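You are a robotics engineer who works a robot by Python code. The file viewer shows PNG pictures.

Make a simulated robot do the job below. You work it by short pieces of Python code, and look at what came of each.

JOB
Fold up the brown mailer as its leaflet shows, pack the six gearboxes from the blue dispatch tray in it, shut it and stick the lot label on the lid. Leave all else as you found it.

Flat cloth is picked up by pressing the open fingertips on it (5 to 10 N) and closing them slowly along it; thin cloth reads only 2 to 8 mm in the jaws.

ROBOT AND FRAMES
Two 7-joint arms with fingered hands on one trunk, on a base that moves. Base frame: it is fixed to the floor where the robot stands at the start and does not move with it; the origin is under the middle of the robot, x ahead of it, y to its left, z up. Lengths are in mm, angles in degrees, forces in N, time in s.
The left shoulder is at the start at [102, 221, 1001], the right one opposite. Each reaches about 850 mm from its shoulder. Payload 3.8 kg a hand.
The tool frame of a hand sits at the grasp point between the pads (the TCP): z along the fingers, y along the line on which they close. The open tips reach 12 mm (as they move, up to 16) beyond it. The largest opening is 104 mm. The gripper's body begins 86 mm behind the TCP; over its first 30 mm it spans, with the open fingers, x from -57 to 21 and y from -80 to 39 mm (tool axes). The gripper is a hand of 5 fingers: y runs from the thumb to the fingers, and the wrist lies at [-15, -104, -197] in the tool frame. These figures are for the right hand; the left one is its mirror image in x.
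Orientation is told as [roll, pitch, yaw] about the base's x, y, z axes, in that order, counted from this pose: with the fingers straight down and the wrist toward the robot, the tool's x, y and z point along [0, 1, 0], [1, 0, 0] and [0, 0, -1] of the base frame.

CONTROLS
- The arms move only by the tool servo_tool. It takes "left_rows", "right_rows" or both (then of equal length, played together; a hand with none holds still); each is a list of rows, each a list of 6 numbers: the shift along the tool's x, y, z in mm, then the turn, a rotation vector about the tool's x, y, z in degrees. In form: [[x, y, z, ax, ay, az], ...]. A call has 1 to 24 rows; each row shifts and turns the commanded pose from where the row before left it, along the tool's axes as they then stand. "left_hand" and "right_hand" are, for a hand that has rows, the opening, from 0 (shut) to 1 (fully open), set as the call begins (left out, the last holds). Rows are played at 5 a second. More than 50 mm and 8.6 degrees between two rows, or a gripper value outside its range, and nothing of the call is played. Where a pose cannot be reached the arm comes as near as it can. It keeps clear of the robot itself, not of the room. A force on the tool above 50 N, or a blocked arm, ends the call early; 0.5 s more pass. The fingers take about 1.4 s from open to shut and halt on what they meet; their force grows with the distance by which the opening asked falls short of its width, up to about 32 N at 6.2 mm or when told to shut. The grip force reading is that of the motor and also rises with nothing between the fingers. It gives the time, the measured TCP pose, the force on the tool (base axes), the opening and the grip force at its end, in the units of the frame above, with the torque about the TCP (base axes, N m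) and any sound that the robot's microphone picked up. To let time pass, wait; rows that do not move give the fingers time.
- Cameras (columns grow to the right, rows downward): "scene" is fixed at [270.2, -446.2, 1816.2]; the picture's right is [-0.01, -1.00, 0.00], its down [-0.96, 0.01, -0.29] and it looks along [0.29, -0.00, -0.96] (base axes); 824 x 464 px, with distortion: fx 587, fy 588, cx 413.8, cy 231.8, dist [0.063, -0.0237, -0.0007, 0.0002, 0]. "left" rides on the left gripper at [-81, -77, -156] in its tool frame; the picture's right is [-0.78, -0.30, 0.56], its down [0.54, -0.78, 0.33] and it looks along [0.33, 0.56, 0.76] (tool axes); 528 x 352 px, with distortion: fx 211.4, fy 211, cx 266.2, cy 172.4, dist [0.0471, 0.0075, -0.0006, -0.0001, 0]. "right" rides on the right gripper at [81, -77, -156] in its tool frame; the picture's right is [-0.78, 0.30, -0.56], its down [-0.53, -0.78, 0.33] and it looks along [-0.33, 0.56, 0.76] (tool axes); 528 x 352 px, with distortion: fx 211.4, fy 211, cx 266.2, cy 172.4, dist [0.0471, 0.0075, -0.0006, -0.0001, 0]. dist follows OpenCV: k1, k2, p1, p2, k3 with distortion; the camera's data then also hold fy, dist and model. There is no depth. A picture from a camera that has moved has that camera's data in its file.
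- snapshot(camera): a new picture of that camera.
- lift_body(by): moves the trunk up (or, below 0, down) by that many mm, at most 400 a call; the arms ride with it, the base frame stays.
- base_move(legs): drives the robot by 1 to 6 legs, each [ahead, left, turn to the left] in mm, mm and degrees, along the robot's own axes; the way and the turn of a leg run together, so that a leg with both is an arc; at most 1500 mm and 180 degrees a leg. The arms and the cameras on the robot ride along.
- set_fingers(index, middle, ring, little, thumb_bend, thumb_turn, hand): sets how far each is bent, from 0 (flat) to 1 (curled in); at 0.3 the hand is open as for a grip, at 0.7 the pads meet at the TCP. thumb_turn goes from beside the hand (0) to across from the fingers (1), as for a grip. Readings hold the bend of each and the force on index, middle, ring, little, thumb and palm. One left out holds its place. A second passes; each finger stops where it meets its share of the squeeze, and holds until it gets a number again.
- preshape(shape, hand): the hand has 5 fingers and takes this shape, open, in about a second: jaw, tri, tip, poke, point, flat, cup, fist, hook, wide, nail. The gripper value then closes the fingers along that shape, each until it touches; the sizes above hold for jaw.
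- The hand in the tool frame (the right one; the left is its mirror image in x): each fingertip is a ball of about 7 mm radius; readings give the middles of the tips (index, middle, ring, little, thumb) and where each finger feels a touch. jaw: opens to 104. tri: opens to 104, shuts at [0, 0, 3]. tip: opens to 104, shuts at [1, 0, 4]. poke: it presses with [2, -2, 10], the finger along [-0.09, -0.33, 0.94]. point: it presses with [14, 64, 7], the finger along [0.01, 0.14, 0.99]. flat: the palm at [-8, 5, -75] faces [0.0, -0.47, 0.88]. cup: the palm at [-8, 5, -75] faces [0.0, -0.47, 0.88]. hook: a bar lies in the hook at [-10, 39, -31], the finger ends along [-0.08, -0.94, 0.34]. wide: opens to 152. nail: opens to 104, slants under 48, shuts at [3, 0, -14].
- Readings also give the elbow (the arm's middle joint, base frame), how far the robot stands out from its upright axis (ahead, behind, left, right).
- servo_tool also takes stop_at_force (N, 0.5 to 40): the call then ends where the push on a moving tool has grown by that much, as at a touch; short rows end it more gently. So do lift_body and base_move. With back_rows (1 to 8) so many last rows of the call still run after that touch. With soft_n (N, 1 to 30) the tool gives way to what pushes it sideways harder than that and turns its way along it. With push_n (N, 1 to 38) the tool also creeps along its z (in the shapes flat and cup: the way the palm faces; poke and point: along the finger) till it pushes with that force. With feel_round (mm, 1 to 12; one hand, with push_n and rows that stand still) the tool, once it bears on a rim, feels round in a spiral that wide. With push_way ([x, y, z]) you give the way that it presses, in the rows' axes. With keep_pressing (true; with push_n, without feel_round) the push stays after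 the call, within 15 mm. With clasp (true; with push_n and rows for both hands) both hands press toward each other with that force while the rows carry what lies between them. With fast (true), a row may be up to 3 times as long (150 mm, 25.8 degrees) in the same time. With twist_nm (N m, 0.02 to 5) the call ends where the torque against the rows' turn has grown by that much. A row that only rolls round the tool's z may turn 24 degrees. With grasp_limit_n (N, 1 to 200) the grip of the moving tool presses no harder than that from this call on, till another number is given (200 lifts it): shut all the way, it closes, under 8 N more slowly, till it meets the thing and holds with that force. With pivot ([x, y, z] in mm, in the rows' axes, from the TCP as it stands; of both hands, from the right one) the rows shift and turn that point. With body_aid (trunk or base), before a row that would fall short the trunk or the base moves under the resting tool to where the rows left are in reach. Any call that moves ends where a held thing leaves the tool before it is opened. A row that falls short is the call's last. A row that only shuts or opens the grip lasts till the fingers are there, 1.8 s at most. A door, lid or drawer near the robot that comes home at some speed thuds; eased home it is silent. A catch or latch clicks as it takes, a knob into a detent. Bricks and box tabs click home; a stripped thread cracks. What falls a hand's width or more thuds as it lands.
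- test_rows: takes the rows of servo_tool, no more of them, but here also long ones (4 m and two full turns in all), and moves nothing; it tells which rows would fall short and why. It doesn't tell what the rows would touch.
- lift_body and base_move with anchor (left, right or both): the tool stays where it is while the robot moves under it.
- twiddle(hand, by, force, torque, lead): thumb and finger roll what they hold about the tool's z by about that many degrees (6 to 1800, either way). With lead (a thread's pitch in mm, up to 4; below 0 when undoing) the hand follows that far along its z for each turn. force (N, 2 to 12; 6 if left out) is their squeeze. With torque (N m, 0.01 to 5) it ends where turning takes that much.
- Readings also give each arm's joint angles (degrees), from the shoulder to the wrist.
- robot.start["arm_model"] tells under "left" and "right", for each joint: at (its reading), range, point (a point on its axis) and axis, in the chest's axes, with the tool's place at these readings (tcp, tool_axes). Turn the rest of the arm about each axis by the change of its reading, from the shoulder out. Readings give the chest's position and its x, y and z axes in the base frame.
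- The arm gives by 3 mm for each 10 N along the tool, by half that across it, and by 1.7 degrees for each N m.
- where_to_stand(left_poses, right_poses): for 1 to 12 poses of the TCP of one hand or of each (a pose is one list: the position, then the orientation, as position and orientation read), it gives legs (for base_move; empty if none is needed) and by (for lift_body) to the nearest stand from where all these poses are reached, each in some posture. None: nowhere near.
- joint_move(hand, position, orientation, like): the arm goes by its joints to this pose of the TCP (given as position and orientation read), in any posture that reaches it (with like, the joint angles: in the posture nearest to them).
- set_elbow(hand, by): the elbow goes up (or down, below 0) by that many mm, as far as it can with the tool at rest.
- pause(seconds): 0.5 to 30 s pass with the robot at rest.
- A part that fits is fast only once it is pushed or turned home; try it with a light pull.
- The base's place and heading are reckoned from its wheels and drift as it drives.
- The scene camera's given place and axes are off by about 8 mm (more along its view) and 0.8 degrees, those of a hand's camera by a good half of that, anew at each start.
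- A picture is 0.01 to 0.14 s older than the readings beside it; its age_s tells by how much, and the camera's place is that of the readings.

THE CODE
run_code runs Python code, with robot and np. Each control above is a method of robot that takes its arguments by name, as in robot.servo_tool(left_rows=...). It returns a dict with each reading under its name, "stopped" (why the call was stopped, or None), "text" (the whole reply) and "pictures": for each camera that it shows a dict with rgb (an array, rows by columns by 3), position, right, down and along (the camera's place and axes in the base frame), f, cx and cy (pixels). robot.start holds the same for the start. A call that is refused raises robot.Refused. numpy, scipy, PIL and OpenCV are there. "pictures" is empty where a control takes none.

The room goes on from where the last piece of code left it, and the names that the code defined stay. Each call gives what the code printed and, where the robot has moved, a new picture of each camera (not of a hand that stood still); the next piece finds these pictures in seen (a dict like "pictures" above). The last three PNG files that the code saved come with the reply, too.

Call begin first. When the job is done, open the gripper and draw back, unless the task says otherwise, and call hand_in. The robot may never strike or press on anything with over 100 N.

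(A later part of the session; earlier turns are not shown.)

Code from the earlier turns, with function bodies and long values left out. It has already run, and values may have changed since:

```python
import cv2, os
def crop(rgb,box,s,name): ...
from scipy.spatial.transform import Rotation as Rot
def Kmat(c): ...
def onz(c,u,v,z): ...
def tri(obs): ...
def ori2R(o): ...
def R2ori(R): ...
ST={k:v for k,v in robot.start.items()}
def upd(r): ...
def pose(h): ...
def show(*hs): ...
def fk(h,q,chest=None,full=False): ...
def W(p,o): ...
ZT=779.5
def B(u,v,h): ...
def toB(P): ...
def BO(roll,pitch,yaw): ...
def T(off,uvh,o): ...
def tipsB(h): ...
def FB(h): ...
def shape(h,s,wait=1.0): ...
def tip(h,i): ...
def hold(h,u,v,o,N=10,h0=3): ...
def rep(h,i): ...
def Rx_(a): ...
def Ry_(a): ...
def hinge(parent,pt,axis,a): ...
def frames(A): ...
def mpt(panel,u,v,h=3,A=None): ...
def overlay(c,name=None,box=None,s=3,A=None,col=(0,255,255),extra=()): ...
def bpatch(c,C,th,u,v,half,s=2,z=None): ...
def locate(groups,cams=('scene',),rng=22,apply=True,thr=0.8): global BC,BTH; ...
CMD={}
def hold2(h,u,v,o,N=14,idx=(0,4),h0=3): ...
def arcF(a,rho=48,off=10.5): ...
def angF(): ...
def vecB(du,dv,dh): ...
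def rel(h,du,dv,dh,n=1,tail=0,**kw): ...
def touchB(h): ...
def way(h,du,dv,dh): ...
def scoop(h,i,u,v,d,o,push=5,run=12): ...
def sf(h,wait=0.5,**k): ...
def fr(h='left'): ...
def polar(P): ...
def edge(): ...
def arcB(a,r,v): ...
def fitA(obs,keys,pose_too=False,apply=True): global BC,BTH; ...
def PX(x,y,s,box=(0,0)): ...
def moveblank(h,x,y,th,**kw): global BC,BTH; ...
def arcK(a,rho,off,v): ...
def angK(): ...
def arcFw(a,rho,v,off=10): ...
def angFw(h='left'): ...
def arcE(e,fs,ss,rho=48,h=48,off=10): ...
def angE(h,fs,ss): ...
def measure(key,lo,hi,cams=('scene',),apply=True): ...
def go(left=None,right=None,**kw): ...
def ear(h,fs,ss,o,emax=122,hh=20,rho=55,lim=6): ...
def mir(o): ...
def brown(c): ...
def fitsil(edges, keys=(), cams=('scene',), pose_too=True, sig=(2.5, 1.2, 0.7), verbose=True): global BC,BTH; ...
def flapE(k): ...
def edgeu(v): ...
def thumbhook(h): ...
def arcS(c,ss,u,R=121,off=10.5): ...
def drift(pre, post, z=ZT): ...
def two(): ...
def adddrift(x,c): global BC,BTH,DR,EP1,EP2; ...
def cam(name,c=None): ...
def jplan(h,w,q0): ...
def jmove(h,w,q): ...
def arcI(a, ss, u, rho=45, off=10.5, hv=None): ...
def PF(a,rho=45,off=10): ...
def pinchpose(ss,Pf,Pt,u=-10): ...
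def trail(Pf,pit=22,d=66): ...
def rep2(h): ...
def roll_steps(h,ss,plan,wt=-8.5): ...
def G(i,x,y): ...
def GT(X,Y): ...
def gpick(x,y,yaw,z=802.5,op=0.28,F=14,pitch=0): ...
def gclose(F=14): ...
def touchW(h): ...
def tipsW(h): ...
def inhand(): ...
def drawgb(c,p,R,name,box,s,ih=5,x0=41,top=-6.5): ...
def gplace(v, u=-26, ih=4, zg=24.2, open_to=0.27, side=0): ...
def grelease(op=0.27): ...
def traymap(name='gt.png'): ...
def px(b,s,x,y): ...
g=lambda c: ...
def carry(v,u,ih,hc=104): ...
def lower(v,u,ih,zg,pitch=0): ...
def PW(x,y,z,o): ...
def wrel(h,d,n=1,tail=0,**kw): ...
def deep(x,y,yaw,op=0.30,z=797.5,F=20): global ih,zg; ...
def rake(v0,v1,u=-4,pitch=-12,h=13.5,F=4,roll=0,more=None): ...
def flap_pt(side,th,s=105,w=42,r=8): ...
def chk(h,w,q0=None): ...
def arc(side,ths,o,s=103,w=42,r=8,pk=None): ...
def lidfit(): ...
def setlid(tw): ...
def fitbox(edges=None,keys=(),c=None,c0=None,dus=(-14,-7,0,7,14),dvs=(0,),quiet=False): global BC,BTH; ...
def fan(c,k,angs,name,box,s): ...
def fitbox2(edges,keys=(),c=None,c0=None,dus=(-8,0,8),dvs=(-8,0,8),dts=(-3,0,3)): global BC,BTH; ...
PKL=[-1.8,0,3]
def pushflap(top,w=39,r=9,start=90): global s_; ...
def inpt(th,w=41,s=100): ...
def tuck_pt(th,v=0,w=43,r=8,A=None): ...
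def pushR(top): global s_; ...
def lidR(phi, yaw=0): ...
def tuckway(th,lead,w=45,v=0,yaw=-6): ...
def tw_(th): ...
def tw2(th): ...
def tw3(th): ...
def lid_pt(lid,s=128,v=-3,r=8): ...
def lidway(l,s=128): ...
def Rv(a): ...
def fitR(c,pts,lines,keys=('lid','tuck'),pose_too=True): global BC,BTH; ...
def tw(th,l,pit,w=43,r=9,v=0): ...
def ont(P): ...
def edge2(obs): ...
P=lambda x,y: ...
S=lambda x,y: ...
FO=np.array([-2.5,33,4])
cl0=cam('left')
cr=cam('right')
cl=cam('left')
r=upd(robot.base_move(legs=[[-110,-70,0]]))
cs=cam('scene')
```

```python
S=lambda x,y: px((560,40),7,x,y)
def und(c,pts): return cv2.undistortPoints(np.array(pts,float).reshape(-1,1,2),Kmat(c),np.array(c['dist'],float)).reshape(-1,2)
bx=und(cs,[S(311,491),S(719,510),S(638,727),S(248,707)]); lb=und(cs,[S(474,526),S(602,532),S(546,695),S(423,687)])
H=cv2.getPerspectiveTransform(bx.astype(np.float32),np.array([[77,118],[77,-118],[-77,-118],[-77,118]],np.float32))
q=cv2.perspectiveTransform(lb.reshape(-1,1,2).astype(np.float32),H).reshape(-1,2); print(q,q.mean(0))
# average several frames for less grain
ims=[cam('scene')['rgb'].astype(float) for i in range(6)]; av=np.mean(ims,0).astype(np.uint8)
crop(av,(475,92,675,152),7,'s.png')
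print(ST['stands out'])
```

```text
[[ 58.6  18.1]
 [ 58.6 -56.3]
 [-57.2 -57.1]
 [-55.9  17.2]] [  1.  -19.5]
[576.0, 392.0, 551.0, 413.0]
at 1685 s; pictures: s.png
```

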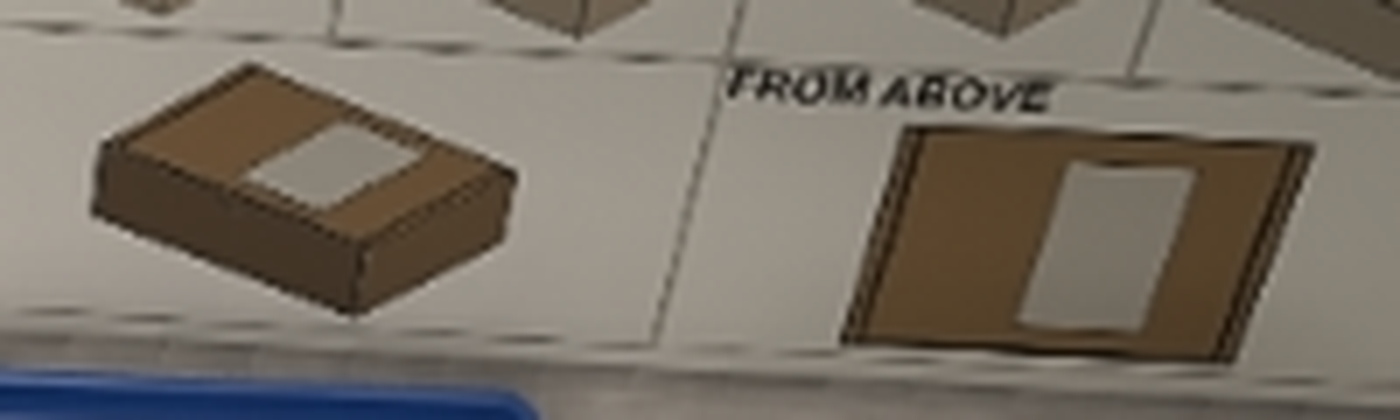

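```python
print(ST['chest position'],ST['trunk travel left (down, up)'])
for z in (850,865,880): print(z,[onz(cs,*px((540,170),6,x,y),z).round(1) for x,y in ((294,257),(570,275),(583,668),(302,651))])
for d in ([0,0,0],[-45,60,0],[0,0,-100],[-45,60,-100]):
  d=np.array(d,float); print('shift',d)
  for w in (W([430,-795,868],[0,-88,-2]),W([495,-795,868],[0,-88,-2]),W([520,-550,940],[0,-80,0]),W([578,-300,890],[0,-65,6])):
    chk('right',(w[0]-d,w[1]),q0=[30,45,-60,100,90,80,-20])
```

```text
[63.0, -321.6, 1189.9] [-261.0, 195.0]
850 [array([ 590. , -747.9,  850. ]), array([ 583. , -825.4,  850. ]), array([ 468.9, -815. ,  850. ]), array([ 474.8, -738.6,  850. ])]
865 [array([ 585.2, -743.2,  865. ]), array([ 578.3, -819.5,  865. ]), array([ 465.9, -809.3,  865. ]), array([ 471.7, -734.1,  865. ])]
880 [array([ 580.3, -738.6,  880. ]), array([ 573.6, -813.7,  880. ]), array([ 462.9, -803.6,  880. ]), array([ 468.7, -729.6,  880. ])]
shift [0. 0. 0.]
right [  8.  74. -72.  82.  84. 104.  -8.] 0.0 0.0 elbow [ 113.2 -815.6 1078.5]
right [ 15.  68. -68.  75.  83.  95.  -6.] 0.0 0.0 elbow [ 130.5 -804.4 1056.4]
right [ 19.  64. -67. 117.  89.  78. -51.] 0.0 0.0 elbow [ 144.7 -794.7 1042. ]
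right [ 30.  23. -72.  99. 104.  64. -78.] 0.0 0.0 elbow [ 221.  -632.5  933.9]
shift [-45.  60.   0.]
right [ 13.  69. -68.  66.  84.  97.   4.] 0.0 0.0 elbow [ 126.8 -806.4 1059.6]
right [ 22.  62. -66.  56.  80.  89.   7.] 0.0 0.0 elbow [ 156.3 -787.5 1033.9]
right [ 23.  68. -65. 108.  91.  73. -40.] 0.0 0.0 elbow [ 150.5 -803.3 1060.4]
right [ 34.  31. -70.  97. 107.  59. -71.] 0.0 0.0 elbow [ 233.  -669.2  956.6]
shift [   0.    0. -100.]
right [ 15.  93. -77. 104.  89. 103. -12.] 0.0 0.0 elbow [ 107.2 -836.  1174.6]
right [ 18.  87. -70.  98.  90.  93. -12.] 0.0 0.0 elbow [ 117.7 -833.2 1147. ]
right [ 24.  76. -63. 134. 101.  75. -59.] 0.0 0.0 elbow [ 142.3 -819.8 1098.3]
right [ 35.  26. -69. 114. 118.  65. -94.] 0.0 0.0 elbow [ 243.1 -645.6  950.9]
shift [ -45.   60. -100.]
right [ 17.  89. -72.  90.  91.  96.  -1.] 0.0 0.0 elbow [ 113.9 -834.6 1156.9]
right [ 21.  81. -65.  82.  88.  85.  -0.] 0.0 0.0 elbow [ 129.5 -827.8 1122.2]
right [ 28.  80. -61. 125. 103.  70. -47.] 0.0 0.0 elbow [ 140.1 -826.5 1121.8]
right [ 33.  33. -60. 113. 120.  56. -90.] 0.0 0.0 elbow [ 233.5 -680.1  963.2]
at 1685 s; pictures: none, as the robot has not moved
```

```python
go(left=W([540,40,1010],[0,-5,-50]),step=30)
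go(right=W([560,-560,1080],[0,-45,0]),step=35,astep=5); show('right')
w1=W([560,-650,1080],[0,-80,0]); q=jplan('right',w1,[25,64,-60,117,89,70,-51])
```

```text
TXT: right hand out of reach, approached as far as the arm can: row 7 (row 7: joint 4 at its end (1 is at the shoulder); short by 27.0 mm and 5.0 degrees)
  off target right [ -8.3  50.4 -21.7] 8.8
right p [ 551.7 -509.6 1058.3] o [ -0.8 -36.3   1.8] F [-0.2  0.7  0. ] w 51.8 ff [0.0, 0.1, 0.1, 0.1, 0.0, 0.0] q [36, 68, -36, 144, 10, -69, 68]
[ 28.1  92.2 -58.  128.6 107.7  68.8 -39.5] 0.0
   [ 551.7 -510.4 1056.8] [ -0.7 -36.2   1.8] elbow [ 186.6 -806.4 1087. ]
   [ 515.6 -442.8  999.8] [ -2.1 -28.5  31.7] elbow [ 172.1 -815.8 1102.6]
   [ 482.8 -403.6  998.7] [  3.6 -36.9  47.3] elbow [ 158.  -823.4 1119.7]
   [ 491.3 -414.1 1036.9] [  6.3 -55.1  46.1] elbow [ 144.7 -829.3 1138. ]
   [ 535.4 -496.5 1073.5] [  7.5 -71.7  26.4] elbow [ 132.1 -833.4 1157.5]
   [ 560. -650. 1080.] [ -0. -80.   0.] elbow [ 120.6 -835.5 1178. ]
at 1689 s; pictures: scene, right, left
```

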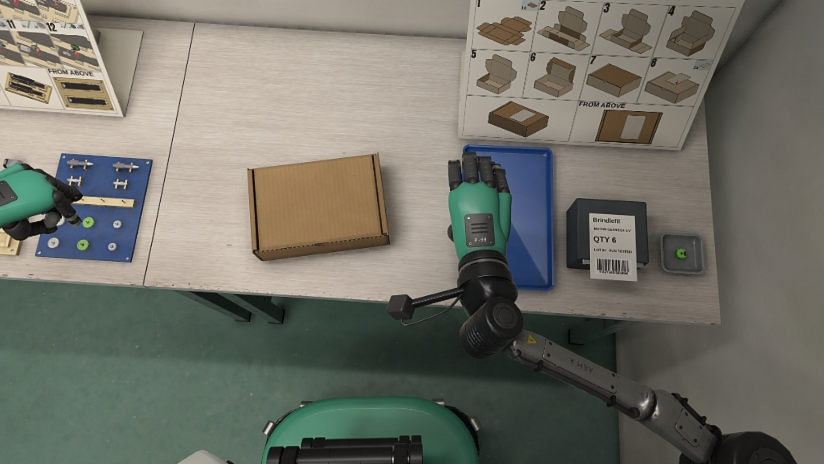

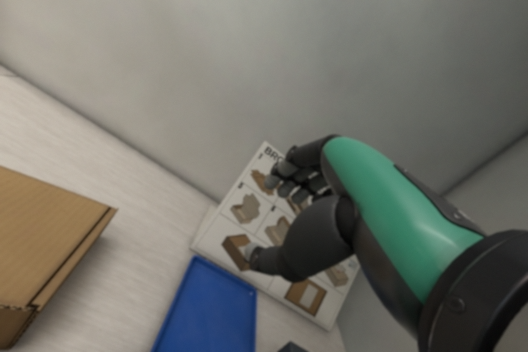

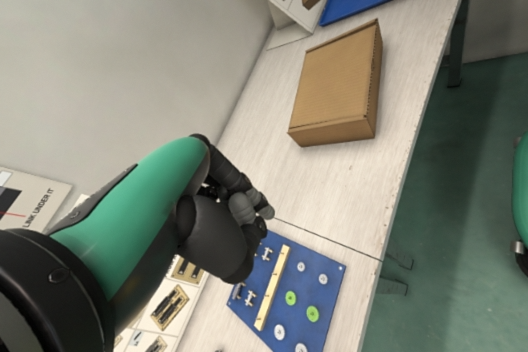

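```python
w1=W([540,-620,1030],[0,-80,0]); q=jplan('right',w1,[25,75,-60,125,100,70,-45]); jmove('right',w1,q)
for w in (W([430,-700,960],[0,-85,-2]),W([415,-775,910],[0,-88,-3])):
    chk('right',w); go(right=w,step=25,stop_at_force=6,tail=1); show('right')
cs=cam('scene'); cr=cam('right'); crop(g(cr),(0,0,528,352),2,'r.png')
```

```text
[ 23.   84.5 -61.  127.2 100.9  74.  -43.8] 0.0
   [ 551.7 -510.4 1056.8] [ -0.7 -36.2   1.8] elbow [ 186.6 -806.4 1087. ]
   [ 512.9 -432.9  993.8] [ -1.9 -29.   33.2] elbow [ 173.9 -812.7 1094.6]
   [ 474.8 -386.1  988.9] [  3.6 -39.   49.7] elbow [ 161.8 -818.4 1103.5]
   [ 478.5 -392.4 1021.4] [  6.1 -58.2  48.3] elbow [ 150.5 -823.4 1113.7]
   [ 519.2 -471.9 1044.9] [  9.3 -74.2  25.6] elbow [ 139.9 -827.6 1125.1]
   [ 540. -620. 1030.] [ -0. -80.  -0.] elbow [ 130.4 -831.  1137.7]
Traceback (most recent call last):
  File "code216", line 2, in <module>
    w1=W([540,-620,1030],[0,-80,0]); q=jplan('right',w1,[25,75,-60,125,100,70,-45]); jmove('right',w1,q)
                                                                                     ~~~~~^^^^^^^^^^^^^^
  File "code62", line 8, in jmove
    r=upd(robot.joint_move(hand=h,position=list(map(float,w[0])),orientation=list(map(float,R2ori(w[1]))),like=list(map(float,q)))); CMD.pop(h,None); show(h)
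          ~~~~~~~~~~~~~~~~^^^^^^^^^^^^^^^^^^^^^^^^^^^^^^^^^^^^^^^^^^^^^^^^^^^^^^^^^^^^^^^^^^^^^^^^^^^^^^^^^^^^^^^^^^^^^^^^^^^^^^^^
Refused: it found no way there; nothing moved
at 1689 s; pictures: scene
```

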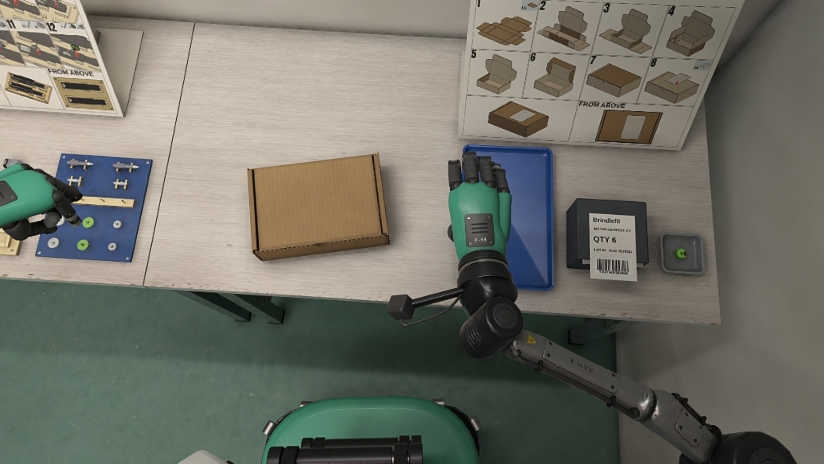

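```python
r=upd(robot.base_move(legs=[[0,60,0],[-45,0,0]])); CMD.clear(); print(r['stopped'],ST['robot x, y, heading'])
go(right=W([570,-480,1050],[0,-45,0]),step=30,astep=5); show('right')
qa=np.array(ST['right_joint angles'],float)
for qb in ([30,65,-50,122,50,35,10],[30,70,-55,120,70,45,-10]):
    P_,R_=fk('right',np.array(qb,float)); w1=(P_,R_); print(P_,R2ori(R_)); q=jplan('right',w1,qb)
```

```text
None [22.8, -263.1, -0.4]
right p [ 570.2 -479.9 1048.6] o [  0.1 -45.1   0.1] F [ 0.9  0.1 -0.8] w 51.8 ff [0.1, 0.0, 0.0, 0.0, 0.0, 0.0] q [32, 65, -36, 132, -5, -56, 73]
[ 476.5 -329.6 1083. ] [  3.8 -81.3  50.8]
[ 30.  65. -50. 122.  50.  35.  10.] 0.0
   [ 571.7 -480.3 1047.8] [  0.1 -45.1  -0. ] elbow [ 141.4 -739.5 1070. ]
   [ 554.4 -416.  1011.8] [ -2.1 -40.8  21. ] elbow [ 140.1 -739.1 1068.2]
   [ 526.  -362.  1000.6] [ -0.2 -43.2  36.9] elbow [ 138.7 -738.7 1066.3]
   [ 498.2 -325.8 1013.9] [  1.9 -52.2  48. ] elbow [ 137.3 -738.3 1064.5]
   [ 480.3 -313.6 1045.2] [  2.3 -65.7  53.7] elbow [ 135.7 -737.9 1062.7]
   [ 476.5 -329.6 1083. ] [  3.8 -81.3  50.8] elbow [ 134.1 -737.5 1061. ]
[ 511.3 -396.2 1062.1] [ 17.6 -82.4  21.5]
[ 30.  70. -55. 120.  70.  45. -10.] 0.0
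   [ 571.7 -480.3 1047.8] [  0.1 -45.1  -0. ] elbow [ 141.4 -739.5 1070. ]
   [ 547.5 -413.5  997.3] [ -3.1 -38.3  24.2] elbow [ 138.  -741.3 1071.7]
   [ 514.2 -361.8  982.5] [ -0.3 -41.3  40.6] elbow [ 134.5 -743.1 1073.5]
   [ 491.8 -336.   999.8] [  2.  -52.8  49.1] elbow [ 130.9 -744.9 1075.4]
   [ 491.8 -345.7 1033.6] [  3.2 -68.3  47.5] elbow [ 127.2 -746.7 1077.4]
   [ 511.3 -396.2 1062.1] [ 17.6 -82.4  21.5] elbow [ 123.4 -748.5 1079.6]
at 1692 s; pictures: scene, right, left
```

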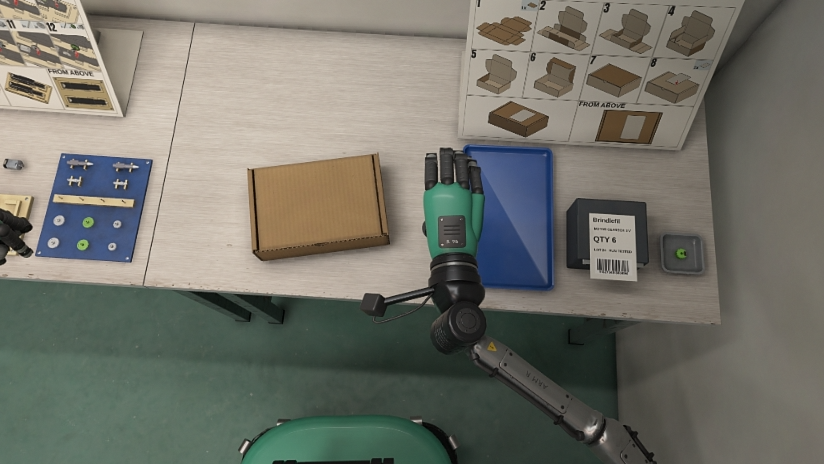

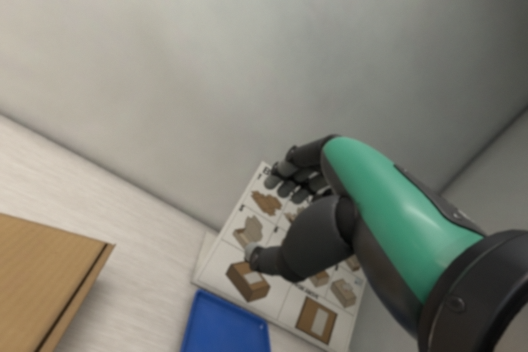

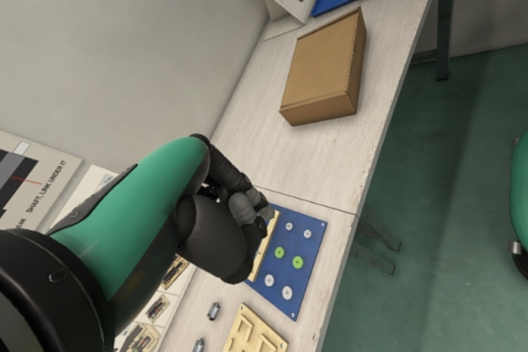

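```python
qb=[27,62,-50,120,52,38,8]; w1=fk('right',np.array(qb,float)); print(w1[0],R2ori(w1[1])); jmove('right',w1,qb)
for w in (W([500,-540,1010],[0,-80,10]),W([450,-700,960],[0,-85,-2]),W([415,-775,915],[0,-88,-3])):
    chk('right',w); go(right=w,step=25,astep=5,stop_at_force=8,tail=1); show('right')
cs=cam('scene'); cr=cam('right'); crop(g(cr),(0,0,528,352),2,'r.png')
```

```text
[ 480.1 -330.8 1069.7] [ 36.4 -82.3  17.2]
Traceback (most recent call last):
  File "code218", line 2, in <module>
    qb=[27,62,-50,120,52,38,8]; w1=fk('right',np.array(qb,float)); print(w1[0],R2ori(w1[1])); jmove('right',w1,qb)
                                                                                              ~~~~~^^^^^^^^^^^^^^^
  File "code62", line 8, in jmove
    r=upd(robot.joint_move(hand=h,position=list(map(float,w[0])),orientation=list(map(float,R2ori(w[1]))),like=list(map(float,q)))); CMD.pop(h,None); show(h)
          ~~~~~~~~~~~~~~~~^^^^^^^^^^^^^^^^^^^^^^^^^^^^^^^^^^^^^^^^^^^^^^^^^^^^^^^^^^^^^^^^^^^^^^^^^^^^^^^^^^^^^^^^^^^^^^^^^^^^^^^^
Refused: it found no way there; nothing moved
at 1692 s; pictures: scene
```

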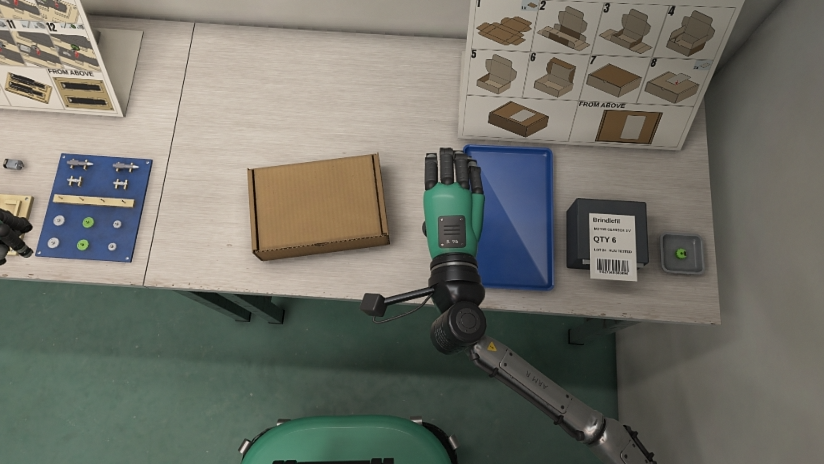

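```python
qb=[26,56,-52,116,42,32,15]; w1=fk('right',np.array(qb,float)); q=jplan('right',w1,qb)
try:
    jmove('right',w1,qb)
except robot.Refused as e: print(e)
```

```text
[ 26.  56. -52. 116.  42.  32.  15.] 0.0
   [ 571.7 -480.3 1047.8] [  0.1 -45.1  -0. ] elbow [ 141.4 -739.5 1070. ]
   [ 557.7 -414.7 1000.9] [ -0.5 -40.3  18.9] elbow [ 141.9 -734.5 1059.6]
   [ 531.5 -356.9  977.5] [  3.1 -42.1  33. ] elbow [ 141.8 -729.2 1049.3]
   [ 504.  -314.4  977.3] [  7.7 -50.   41.9] elbow [ 141.1 -723.6 1039.1]
   [ 484.  -293.1  994.2] [ 13.2 -62.2  43.8] elbow [ 139.9 -717.7 1029.1]
   [ 476.1 -296.5 1017.6] [ 27.5 -75.9  29.8] elbow [ 138.1 -711.6 1019.4]
it found no way there; nothing moved
at 1692 s; pictures: scene
```

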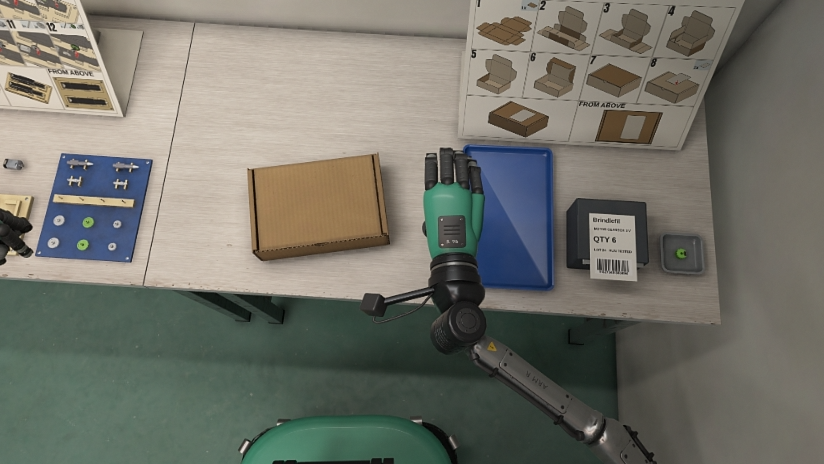

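```python
qa=np.array(ST['right_joint angles'],float); qb=np.array([30,65,-45,122,20,35,40.])
p,R=pose('right'); P0,R0=fk('right',qa); rows=[]; Pp,Rp=P0,R0
for t in np.linspace(0,1,17)[1:]:
    P_,R_=fk('right',qa+(qb-qa)*t); rows.append([*map(float,Rp.T@(P_-Pp)),*map(float,np.degrees(Rot.from_matrix(Rp.T@R_).as_rotvec()))]); Pp,Rp=P_,R_
    print(P_.round(),R2ori(R_).round(),'cam',(P_+R_@[81,-77,-156]).round())
print(np.abs(np.array(rows)).max(0))
print(robot.test_rows(right_rows=rows)['text'])
```

```text
[ 571. -462. 1042.] [-0.  0.  5.] cam [ 399. -397. 1098.]
[ 568. -444. 1037.] [-1.  0. 11.] cam [ 391. -395. 1093.]
[ 564. -426. 1033.] [-1.  0. 16.] cam [ 383. -394. 1088.]
[ 559. -409. 1030.] [-1. -0. 22.] cam [ 375. -393. 1084.]
[ 552. -393. 1029.] [-1. -1. 27.] cam [ 367. -394. 1080.]
[ 545. -378. 1028.] [-1. -2. 32.] cam [ 360. -396. 1076.]
[ 536. -364. 1029.] [-1. -4. 36.] cam [ 352. -398. 1072.]
[ 526. -351. 1031.] [-0. -6. 41.] cam [ 345. -401. 1069.]
[ 516. -340. 1035.] [-1. -8. 45.] cam [ 338. -405. 1066.]
[ 505. -330. 1039.] [ -1. -11.  50.] cam [ 332. -409. 1063.]
[ 494. -322. 1045.] [ -1. -13.  54.] cam [ 326. -413. 1060.]
[ 483. -316. 1052.] [ -2. -16.  58.] cam [ 321. -418. 1056.]
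[ 472. -311. 1060.] [ -2. -20.  61.] cam [ 316. -423. 1053.]
[ 460. -309. 1068.] [ -3. -23.  65.] cam [ 312. -429. 1049.]
[ 449. -308. 1077.] [ -5. -27.  68.] cam [ 308. -434. 1046.]
[ 438. -309. 1087.] [ -6. -31.  72.] cam [ 304. -439. 1042.]
[18.6  8.1  8.4  4.2  3.7  4.2]
every row is in reach
right fingertips at the last pose, as now bent (base frame): [[432.0, -295.0, 1119.0], [448.0, -301.0, 1120.0], [461.0, -310.0, 1123.0], [470.0, -326.0, 1130.0], [437.0, -315.0, 1055.0]]
at 1692 s; pictures: scene
```

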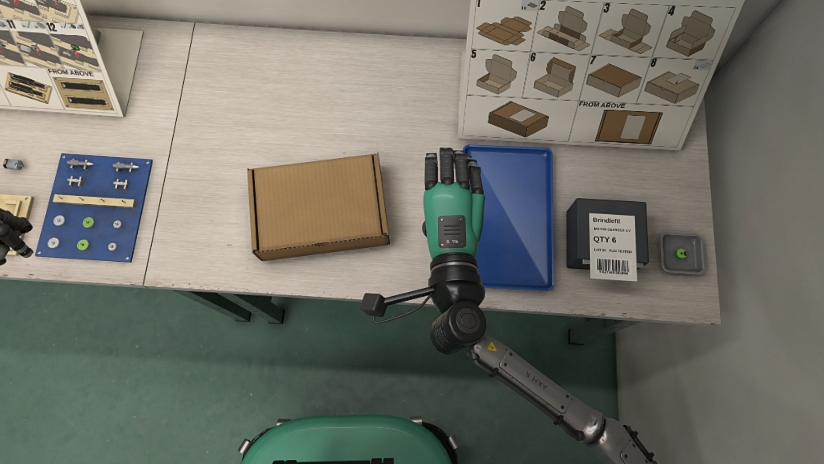

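```python
R0=np.array([[0,1,0],[1,0,0],[0,0,-1.]]).T
import types,dis
used=set()
for n,f in list(globals().items()):
    if isinstance(f,types.FunctionType) and f.__globals__ is globals():
        def walk(co):
            for i in dis.get_instructions(co):
                if i.opname=='LOAD_GLOBAL' and i.argval in globals() and not callable(globals()[i.argval]) and not isinstance(globals()[i.argval],types.ModuleType): used.add((i.argval))
            for k in co.co_consts:
                if isinstance(k,types.CodeType): walk(k)
        walk(f.__code__)
print(sorted(used)); print(R2ori(pose('right')[1]),ST['right_orientation'],R2ori(fk('right',qa)[1]))
```

```text
['AM', 'ANG', 'BC', 'BOXE', 'BTH', 'C0', 'CAL', 'CMD', 'DR', 'E', 'EDG', 'EP1', 'EP2', 'FE', 'FO', 'GP', 'GS', 'L0', 'LIDE', 'OBS', 'PK', 'POLY', 'R0', 'R36', 'SC0', 'ST', 'TH0', 'TK', 'TO', 'XC', 'XS', 'ZB', 'ZT', 'b', 'fuv', 'ih', 'o', 'oL', 'robot', 's_', 'sc', 'zg']
[  0.1 -45.1   0.1] [0.1, -45.1, 0.1] [  0.1 -45.1  -0. ]
at 1692 s; pictures: none, as the robot has not moved
```

```python
r=upd(robot.servo_tool(right_rows=rows+[[0]*6])); CMD.clear(); print(r['stopped']); show('right')
```

```text
None
right p [ 435.  -309.2 1089.4] o [-20.8 -75.4  88.6] F [-0.4 -0.3  0.6] w 51.8 ff [0.0, 0.0, 0.0, 0.1, 0.0, 0.0] q [17, 57, -29, 122, 0, 33, 56]
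at 1695 s; pictures: scene, right
```

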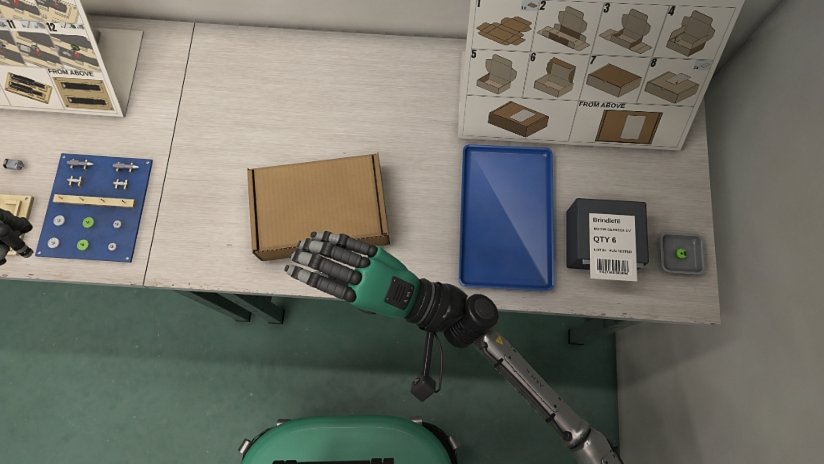

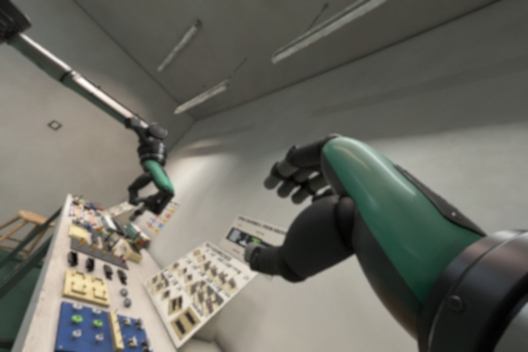

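```python
def jrows(h,qb,n=16,verbose=True):
    qa=np.array(ST[h+'_joint angles'],float); Pp,Rp=fk(h,qa); rows=[]
    for i,t in enumerate(np.linspace(0,1,n+1)[1:]):
        P_,R_=fk(h,qa+(np.array(qb)-qa)*t); rows.append([*map(float,Rp.T@(P_-Pp)),*map(float,np.degrees(Rot.from_matrix(Rp.T@R_).as_rotvec()))]); Pp,Rp=P_,R_
        if verbose and i%3==0: print(P_.round(),R2ori(R_).round(),'cam',(P_+R_@[81,-77,-156]).round())
    print(np.abs(np.array(rows)).max(0)); return rows
qb=chk('right',W([520,-540,1030],[0,-85,0]),q0=[22,70,-55,120,92,70,-35])
rows=jrows('right',qb,20); t=robot.test_rows(right_rows=rows)['text']; print(t[:200])
if t.startswith('every row'):
    r=upd(robot.servo_tool(right_rows=rows+[[0]*6])); CMD.clear(); print(r['stopped']); show('right')
```

```text
right [ 20.  74. -55. 121.  95.  72. -46.] 0.0 0.0 elbow [  99.5 -756.8 1089.8]
[ 433. -310. 1091.] [-27. -77.  95.] cam [ 301. -439. 1039.]
[ 428. -321. 1100.] [-53. -82. 119.] cam [ 296. -440. 1028.]
[ 435. -340. 1109.] [-105.  -84.  165.] cam [ 295. -438. 1020.]
[ 452. -370. 1111.] [-151.  -83. -158.] cam [ 301. -435. 1013.]
[ 476. -410. 1102.] [-179.  -82. -143.] cam [ 312. -435. 1005.]
[ 500. -460. 1080.] [ 155.  -85. -132.] cam [ 330. -439.  994.]
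[ 517. -519. 1044.] [ 32. -87. -26.] cam [ 351. -452.  975.]
[21.8 14.   5.2  2.8  5.8  1. ]
every row is in reach
right fingertips at the last pose, as now bent (base frame): [[526.0, -533.0, 1062.0], [526.0, -550.0, 1062.0], [522.0, -566.0, 1062.0], [511.0, -581.0, 1066.0], [519.0, -539.0, 
None
right p [ 519.1 -539.4 1029.8] o [ -0.5 -84.9   0.6] F [-0.2 -0.6  0.3] w 51.8 ff [0.1, 0.1, 0.0, 0.0, 0.0, 0.0] q [-14, 10, 8, 121, 6, 20, 7]
at 1700 s; pictures: scene, right
```

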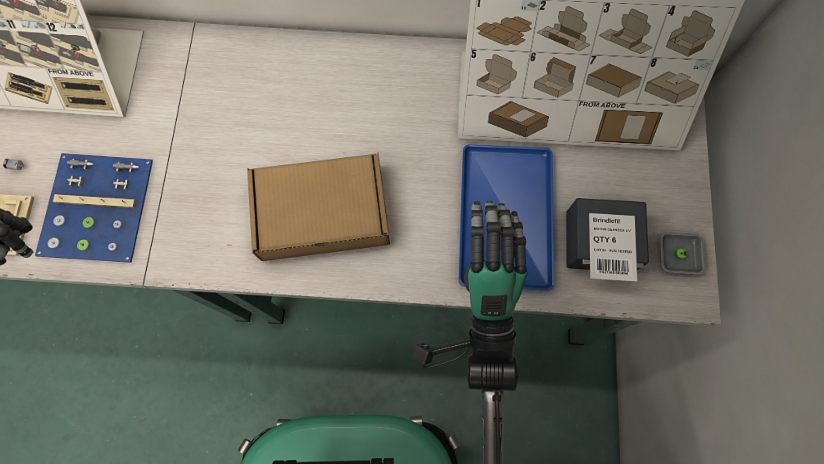

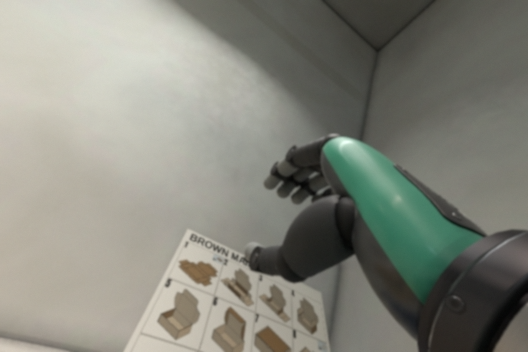

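```python
for w in (W([430,-680,960],[0,-85,0]),W([405,-770,920],[0,-86,0])):
    chk('right',w); go(right=w,step=25,astep=5,stop_at_force=8,tail=1); show('right')
cs=cam('scene'); cr=cam('right'); crop(g(cr),(0,0,528,352),2,'r.png'); cr1=cr
```

```text
right [-30.  20.  25. 108.  11.  44.  23.] 0.0 0.0 elbow [ -78.7 -592.7  950.8]
right p [ 430.9 -679.9  958.9] o [ -0.3 -84.9   0.5] F [0.1 0.3 0.4] w 51.8 ff [0.0, 0.0, 0.1, 0.1, 0.1, 0.0] q [-30, 21, 24, 108, 12, 44, 22]
right [-28.  28.  27.  88.  14.  59.  30.] 0.0 0.0 elbow [ -58.7 -631.6  961.7]
right p [ 404.8 -770.6  919.7] o [ -1.3 -86.    1.6] F [ 0.3 -0.9  0.9] w 51.8 ff [0.1, 0.0, 0.1, 0.1, 0.0, 0.0] q [-28, 29, 27, 88, 14, 59, 30]
at 1712 s; pictures: scene, right, r.png
```

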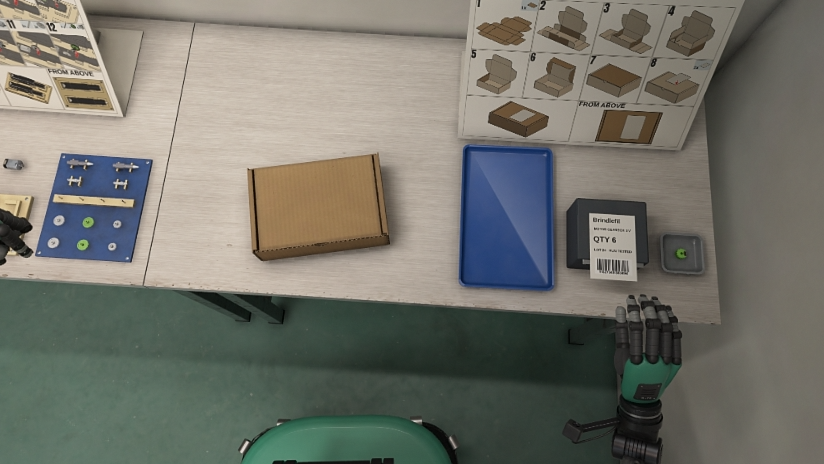

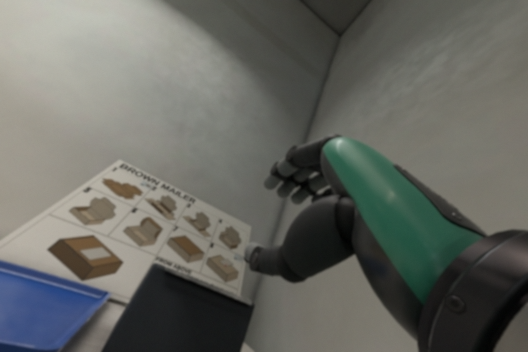

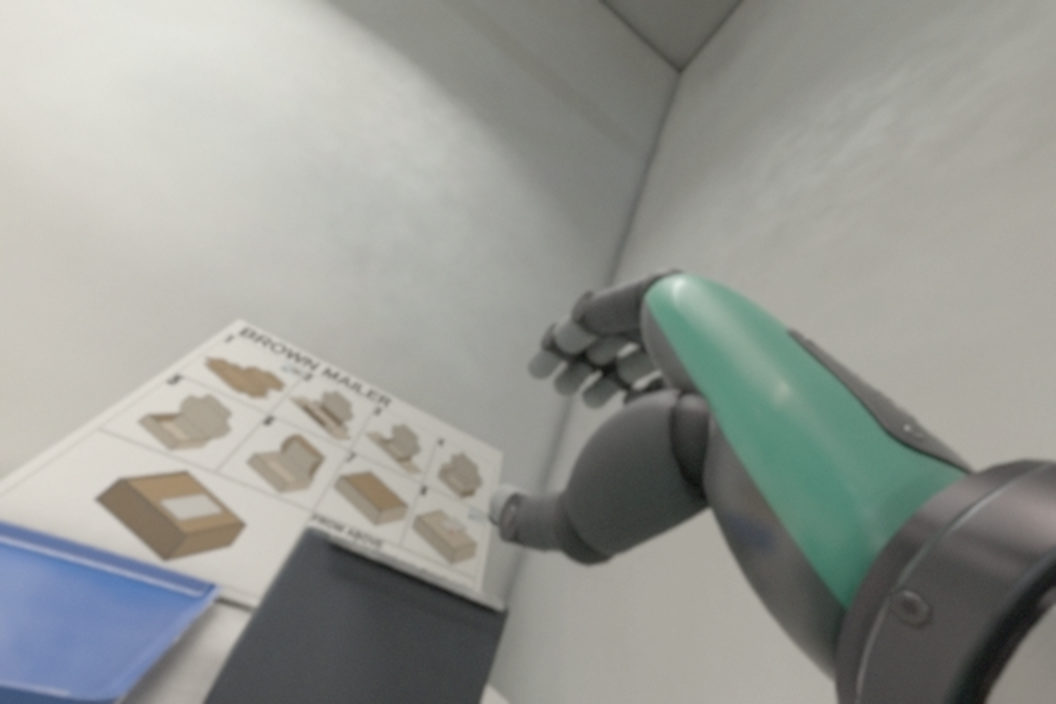

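```python
print(cr1['position']); crop(g(cr1),(130,240,280,330),7,'r1.png')
go(right=W([430,-790,935],[0,-50,0]),step=20,astep=5,stop_at_force=8,tail=2); show('right')
cs=cam('scene'); cr2=cam('right'); print(cr2['position']); crop(g(cr2),(100,130,330,330),5,'r.png')
```

```text
[ 244.6 -688.2  856.1]
right p [ 430.7 -791.2  934.4] o [  0.4 -49.9  -0.2] F [ 0.5 -0.1  0.2] w 51.8 ff [0.1, 0.0, 0.0, 0.0, 0.0, 0.1] q [-54, 48, 43, 108, 16, 17, 46]
[ 262.6 -707.7  978.8]
at 1714 s; pictures: scene, right, r1.png, r.png
```

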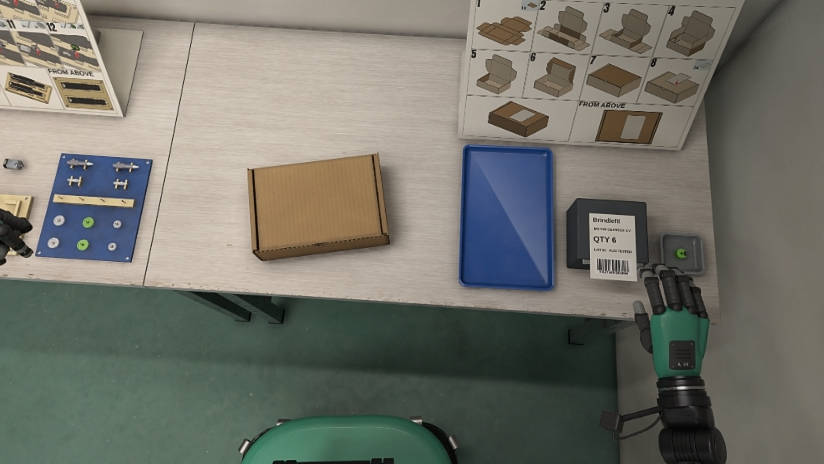

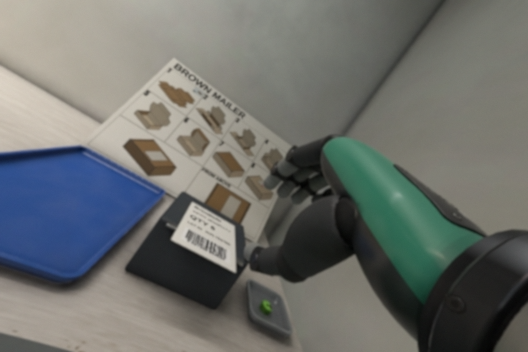

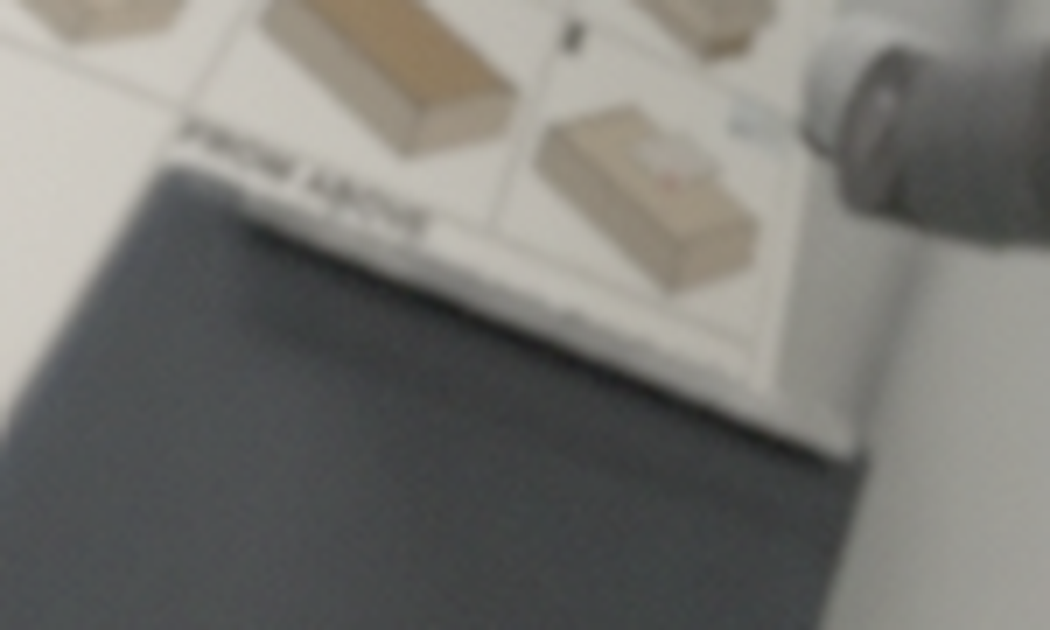

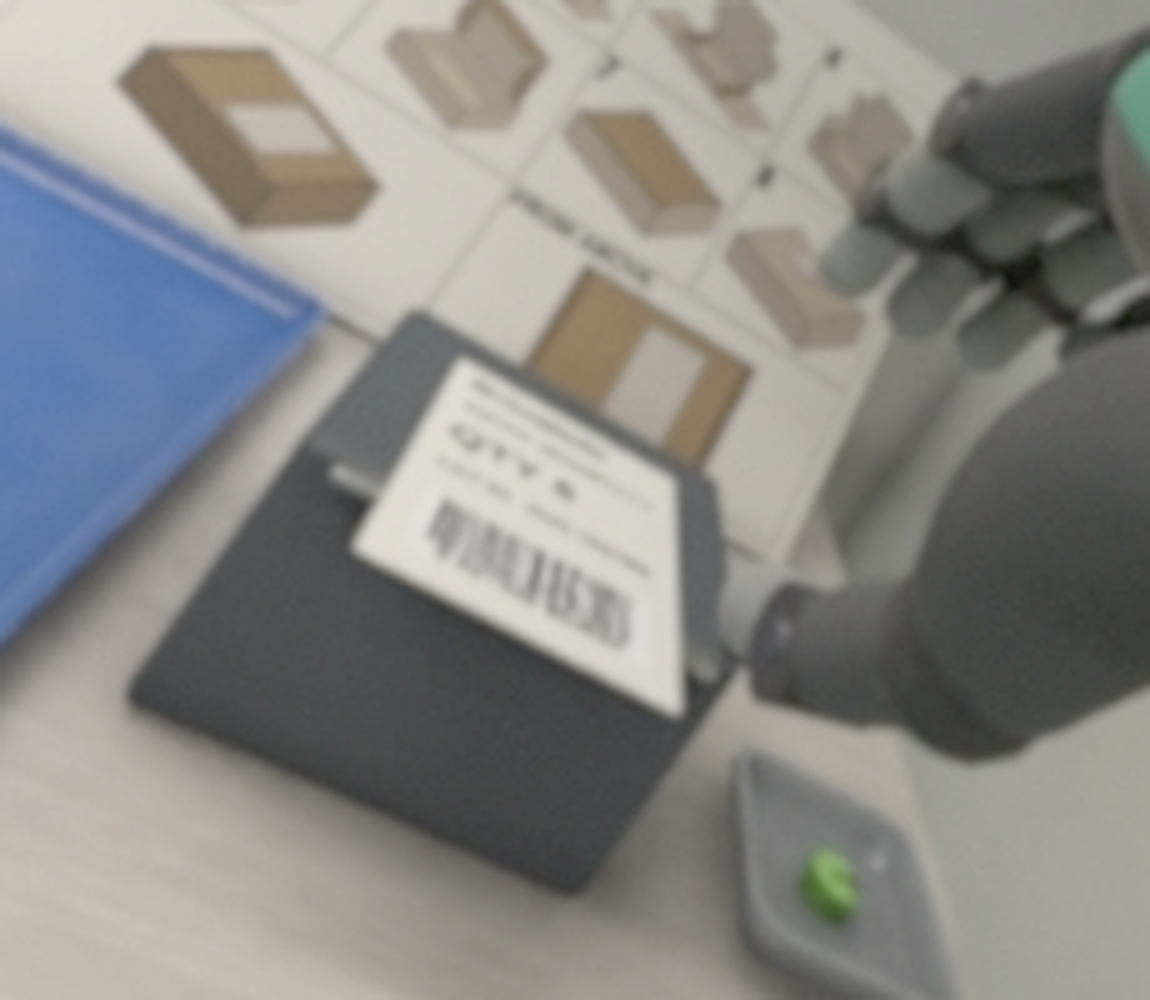

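```python
Ps=lambda x,y: px((540,170),6,x,y); P2=lambda x,y: px((100,130),5,x,y); P1=lambda x,y: px((130,240),7,x,y)
LC=[]
for n,a,c in (('far L',(294,257),(461,356)),('far R',(570,275),(676,475)),('near R',(583,668),(685,718)),('near L',(302,651),(350,548)),('bar L',(254,562),(330,478)),('bar R',(622,585),(712,683))):
    X,e=tri([(cs,*Ps(*a)),(cr2,*P2(*c))]); print(n,X,e); LC.append(X)
print('bar L by hand views',tri([(cr1,*P1(243,203)),(cr2,*P2(332,474))]),'bar R',tri([(cr1,*P1(855,445)),(cr2,*P2(714,676))]))
print('disp top L',tri([(cr1,*P1(168,170)),(cr2,*P2(308,445))]))
LC=np.array(LC); print(np.linalg.norm(LC[0]-LC[3]),np.linalg.norm(LC[1]-LC[2]),np.linalg.norm(LC[0]-LC[1]),np.linalg.norm(LC[2]-LC[3]))
d=(LC[0]+LC[1]-LC[2]-LC[3]); print('yaw',np.degrees(np.arctan2(d[1],d[0])))
for z in (852,855): print(z,[onz(cr2,*P2(*c),z).round(1) for c in ((461,356),(676,475),(685,718),(350,548),(330,478))])
```

```text
far L [ 588.1 -747.   856.5] [1.1, 1.1]
far R [ 580.3 -823.8  858.4] [1.6, 1.6]
near R [ 467.6 -816.1  853.7] [2.5, 2.5]
near L [ 474.1 -737.7  853.8] [0.2, 0.2]
bar L [ 500.4 -728.4  851. ] [0.8, 0.8]
bar R [ 491.8 -830.4  850. ] [1.8, 1.8]
bar L by hand views (array([ 496.4, -729. ,  854.3]), [0.4, 0.4]) bar R (array([ 484.9, -828.9,  855.6]), [0.8, 0.8])
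disp top L (array([ 503.7, -720.2,  854.4]), [1.2, 1.2])
114.38864872977908 113.05423279165208 77.18405508620322 78.71871015216963
yaw -4.305147528726152
852 [array([ 601. , -749.7,  852. ]), array([ 598., -832.,  852.]), array([ 470.7, -820.5,  852. ]), array([ 477.3, -738.3,  852. ]), array([ 498.9, -729. ,  852. ])]
855 [array([ 593. , -748.7,  855. ]), array([ 590. , -829.1,  855. ]), array([ 465.8, -817.8,  855. ]), array([ 472.2, -737.6,  855. ]), array([ 493.4, -728.5,  855. ])]
at 1714 s; pictures: none, as the robot has not moved
```

```python
print('table edge',onz(cs,620,318,ZT),onz(cs,700,322,ZT))
go(right=W([405,-772,920],[0,-86,-4.3]),step=20,astep=5,stop_at_force=8)
shape('right','tri',1.0)
upd(robot.servo_tool(right_rows=[[0]*6]*6,right_hand=0.28)); CMD.clear(); print(ST['right_fingertips'],ST['right_width'])
LY=-4.3; ld=np.array([np.cos(np.radians(LY)),np.sin(np.radians(LY)),0]); LE=np.array([468,-776.5,856.])
RG=ori2R([0,-90,LY])
for s in (-55,-25):
    w=(LE+ld*s+[0,0,(12 if s<-40 else 0)],RG); chk('right',w); go(right=w,step=10,stop_at_force=4,tail=2); show('right')
cs=cam('scene'); cr=cam('right'); crop(g(cr),(130,130,350,310),5,'r.png'); crop(g(cs),(560,200,700,340),6,'s.png')
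```

```text
table edge [ 417.3 -804.7  779.5] [ 408.8 -940.7  779.5]
right tri [[8.4, 57.9, 2.5], [-8.9, 58.3, 3.8], [-25.0, -6.3, -54.3], [-36.2, -7.7, -62.3], [-0.6, -59.9, 1.6]]
[[9.0, 21.9, 4.3], [-9.1, 21.1, 4.5], [-25.0, -6.3, -54.3], [-36.7, -8.0, -61.8], [-0.1, -22.4, 2.8]] 27.5
right [-17.  25.  22.  73.  11.  69.  26.] 0.0 0.0 elbow [ -17.1 -612.8  933.4]
right p [ 413.2 -772.9  867.8] o [ 21.9 -89.6 -26.1] F [-0.2 -0.1  0.1] w 27.5 ff [0.1, 0.0, 0.0, 0.0, 0.0, 0.0] q [-17, 25, 22, 73, 12, 68, 26]
right [-10.  26.  19.  65.  10.  70.  25.] 0.0 0.0 elbow [  16.3 -616.8  927.6]
right p [ 443.3 -774.7  855.9] o [ 19.2 -89.6 -23.3] F [0.4 0.1 0.5] w 27.5 ff [0.1, 0.0, 0.1, 0.0, 0.1, 0.0] q [-10, 26, 19, 66, 10, 69, 25]
at 1725 s; pictures: scene, right, r.png, s.png
```

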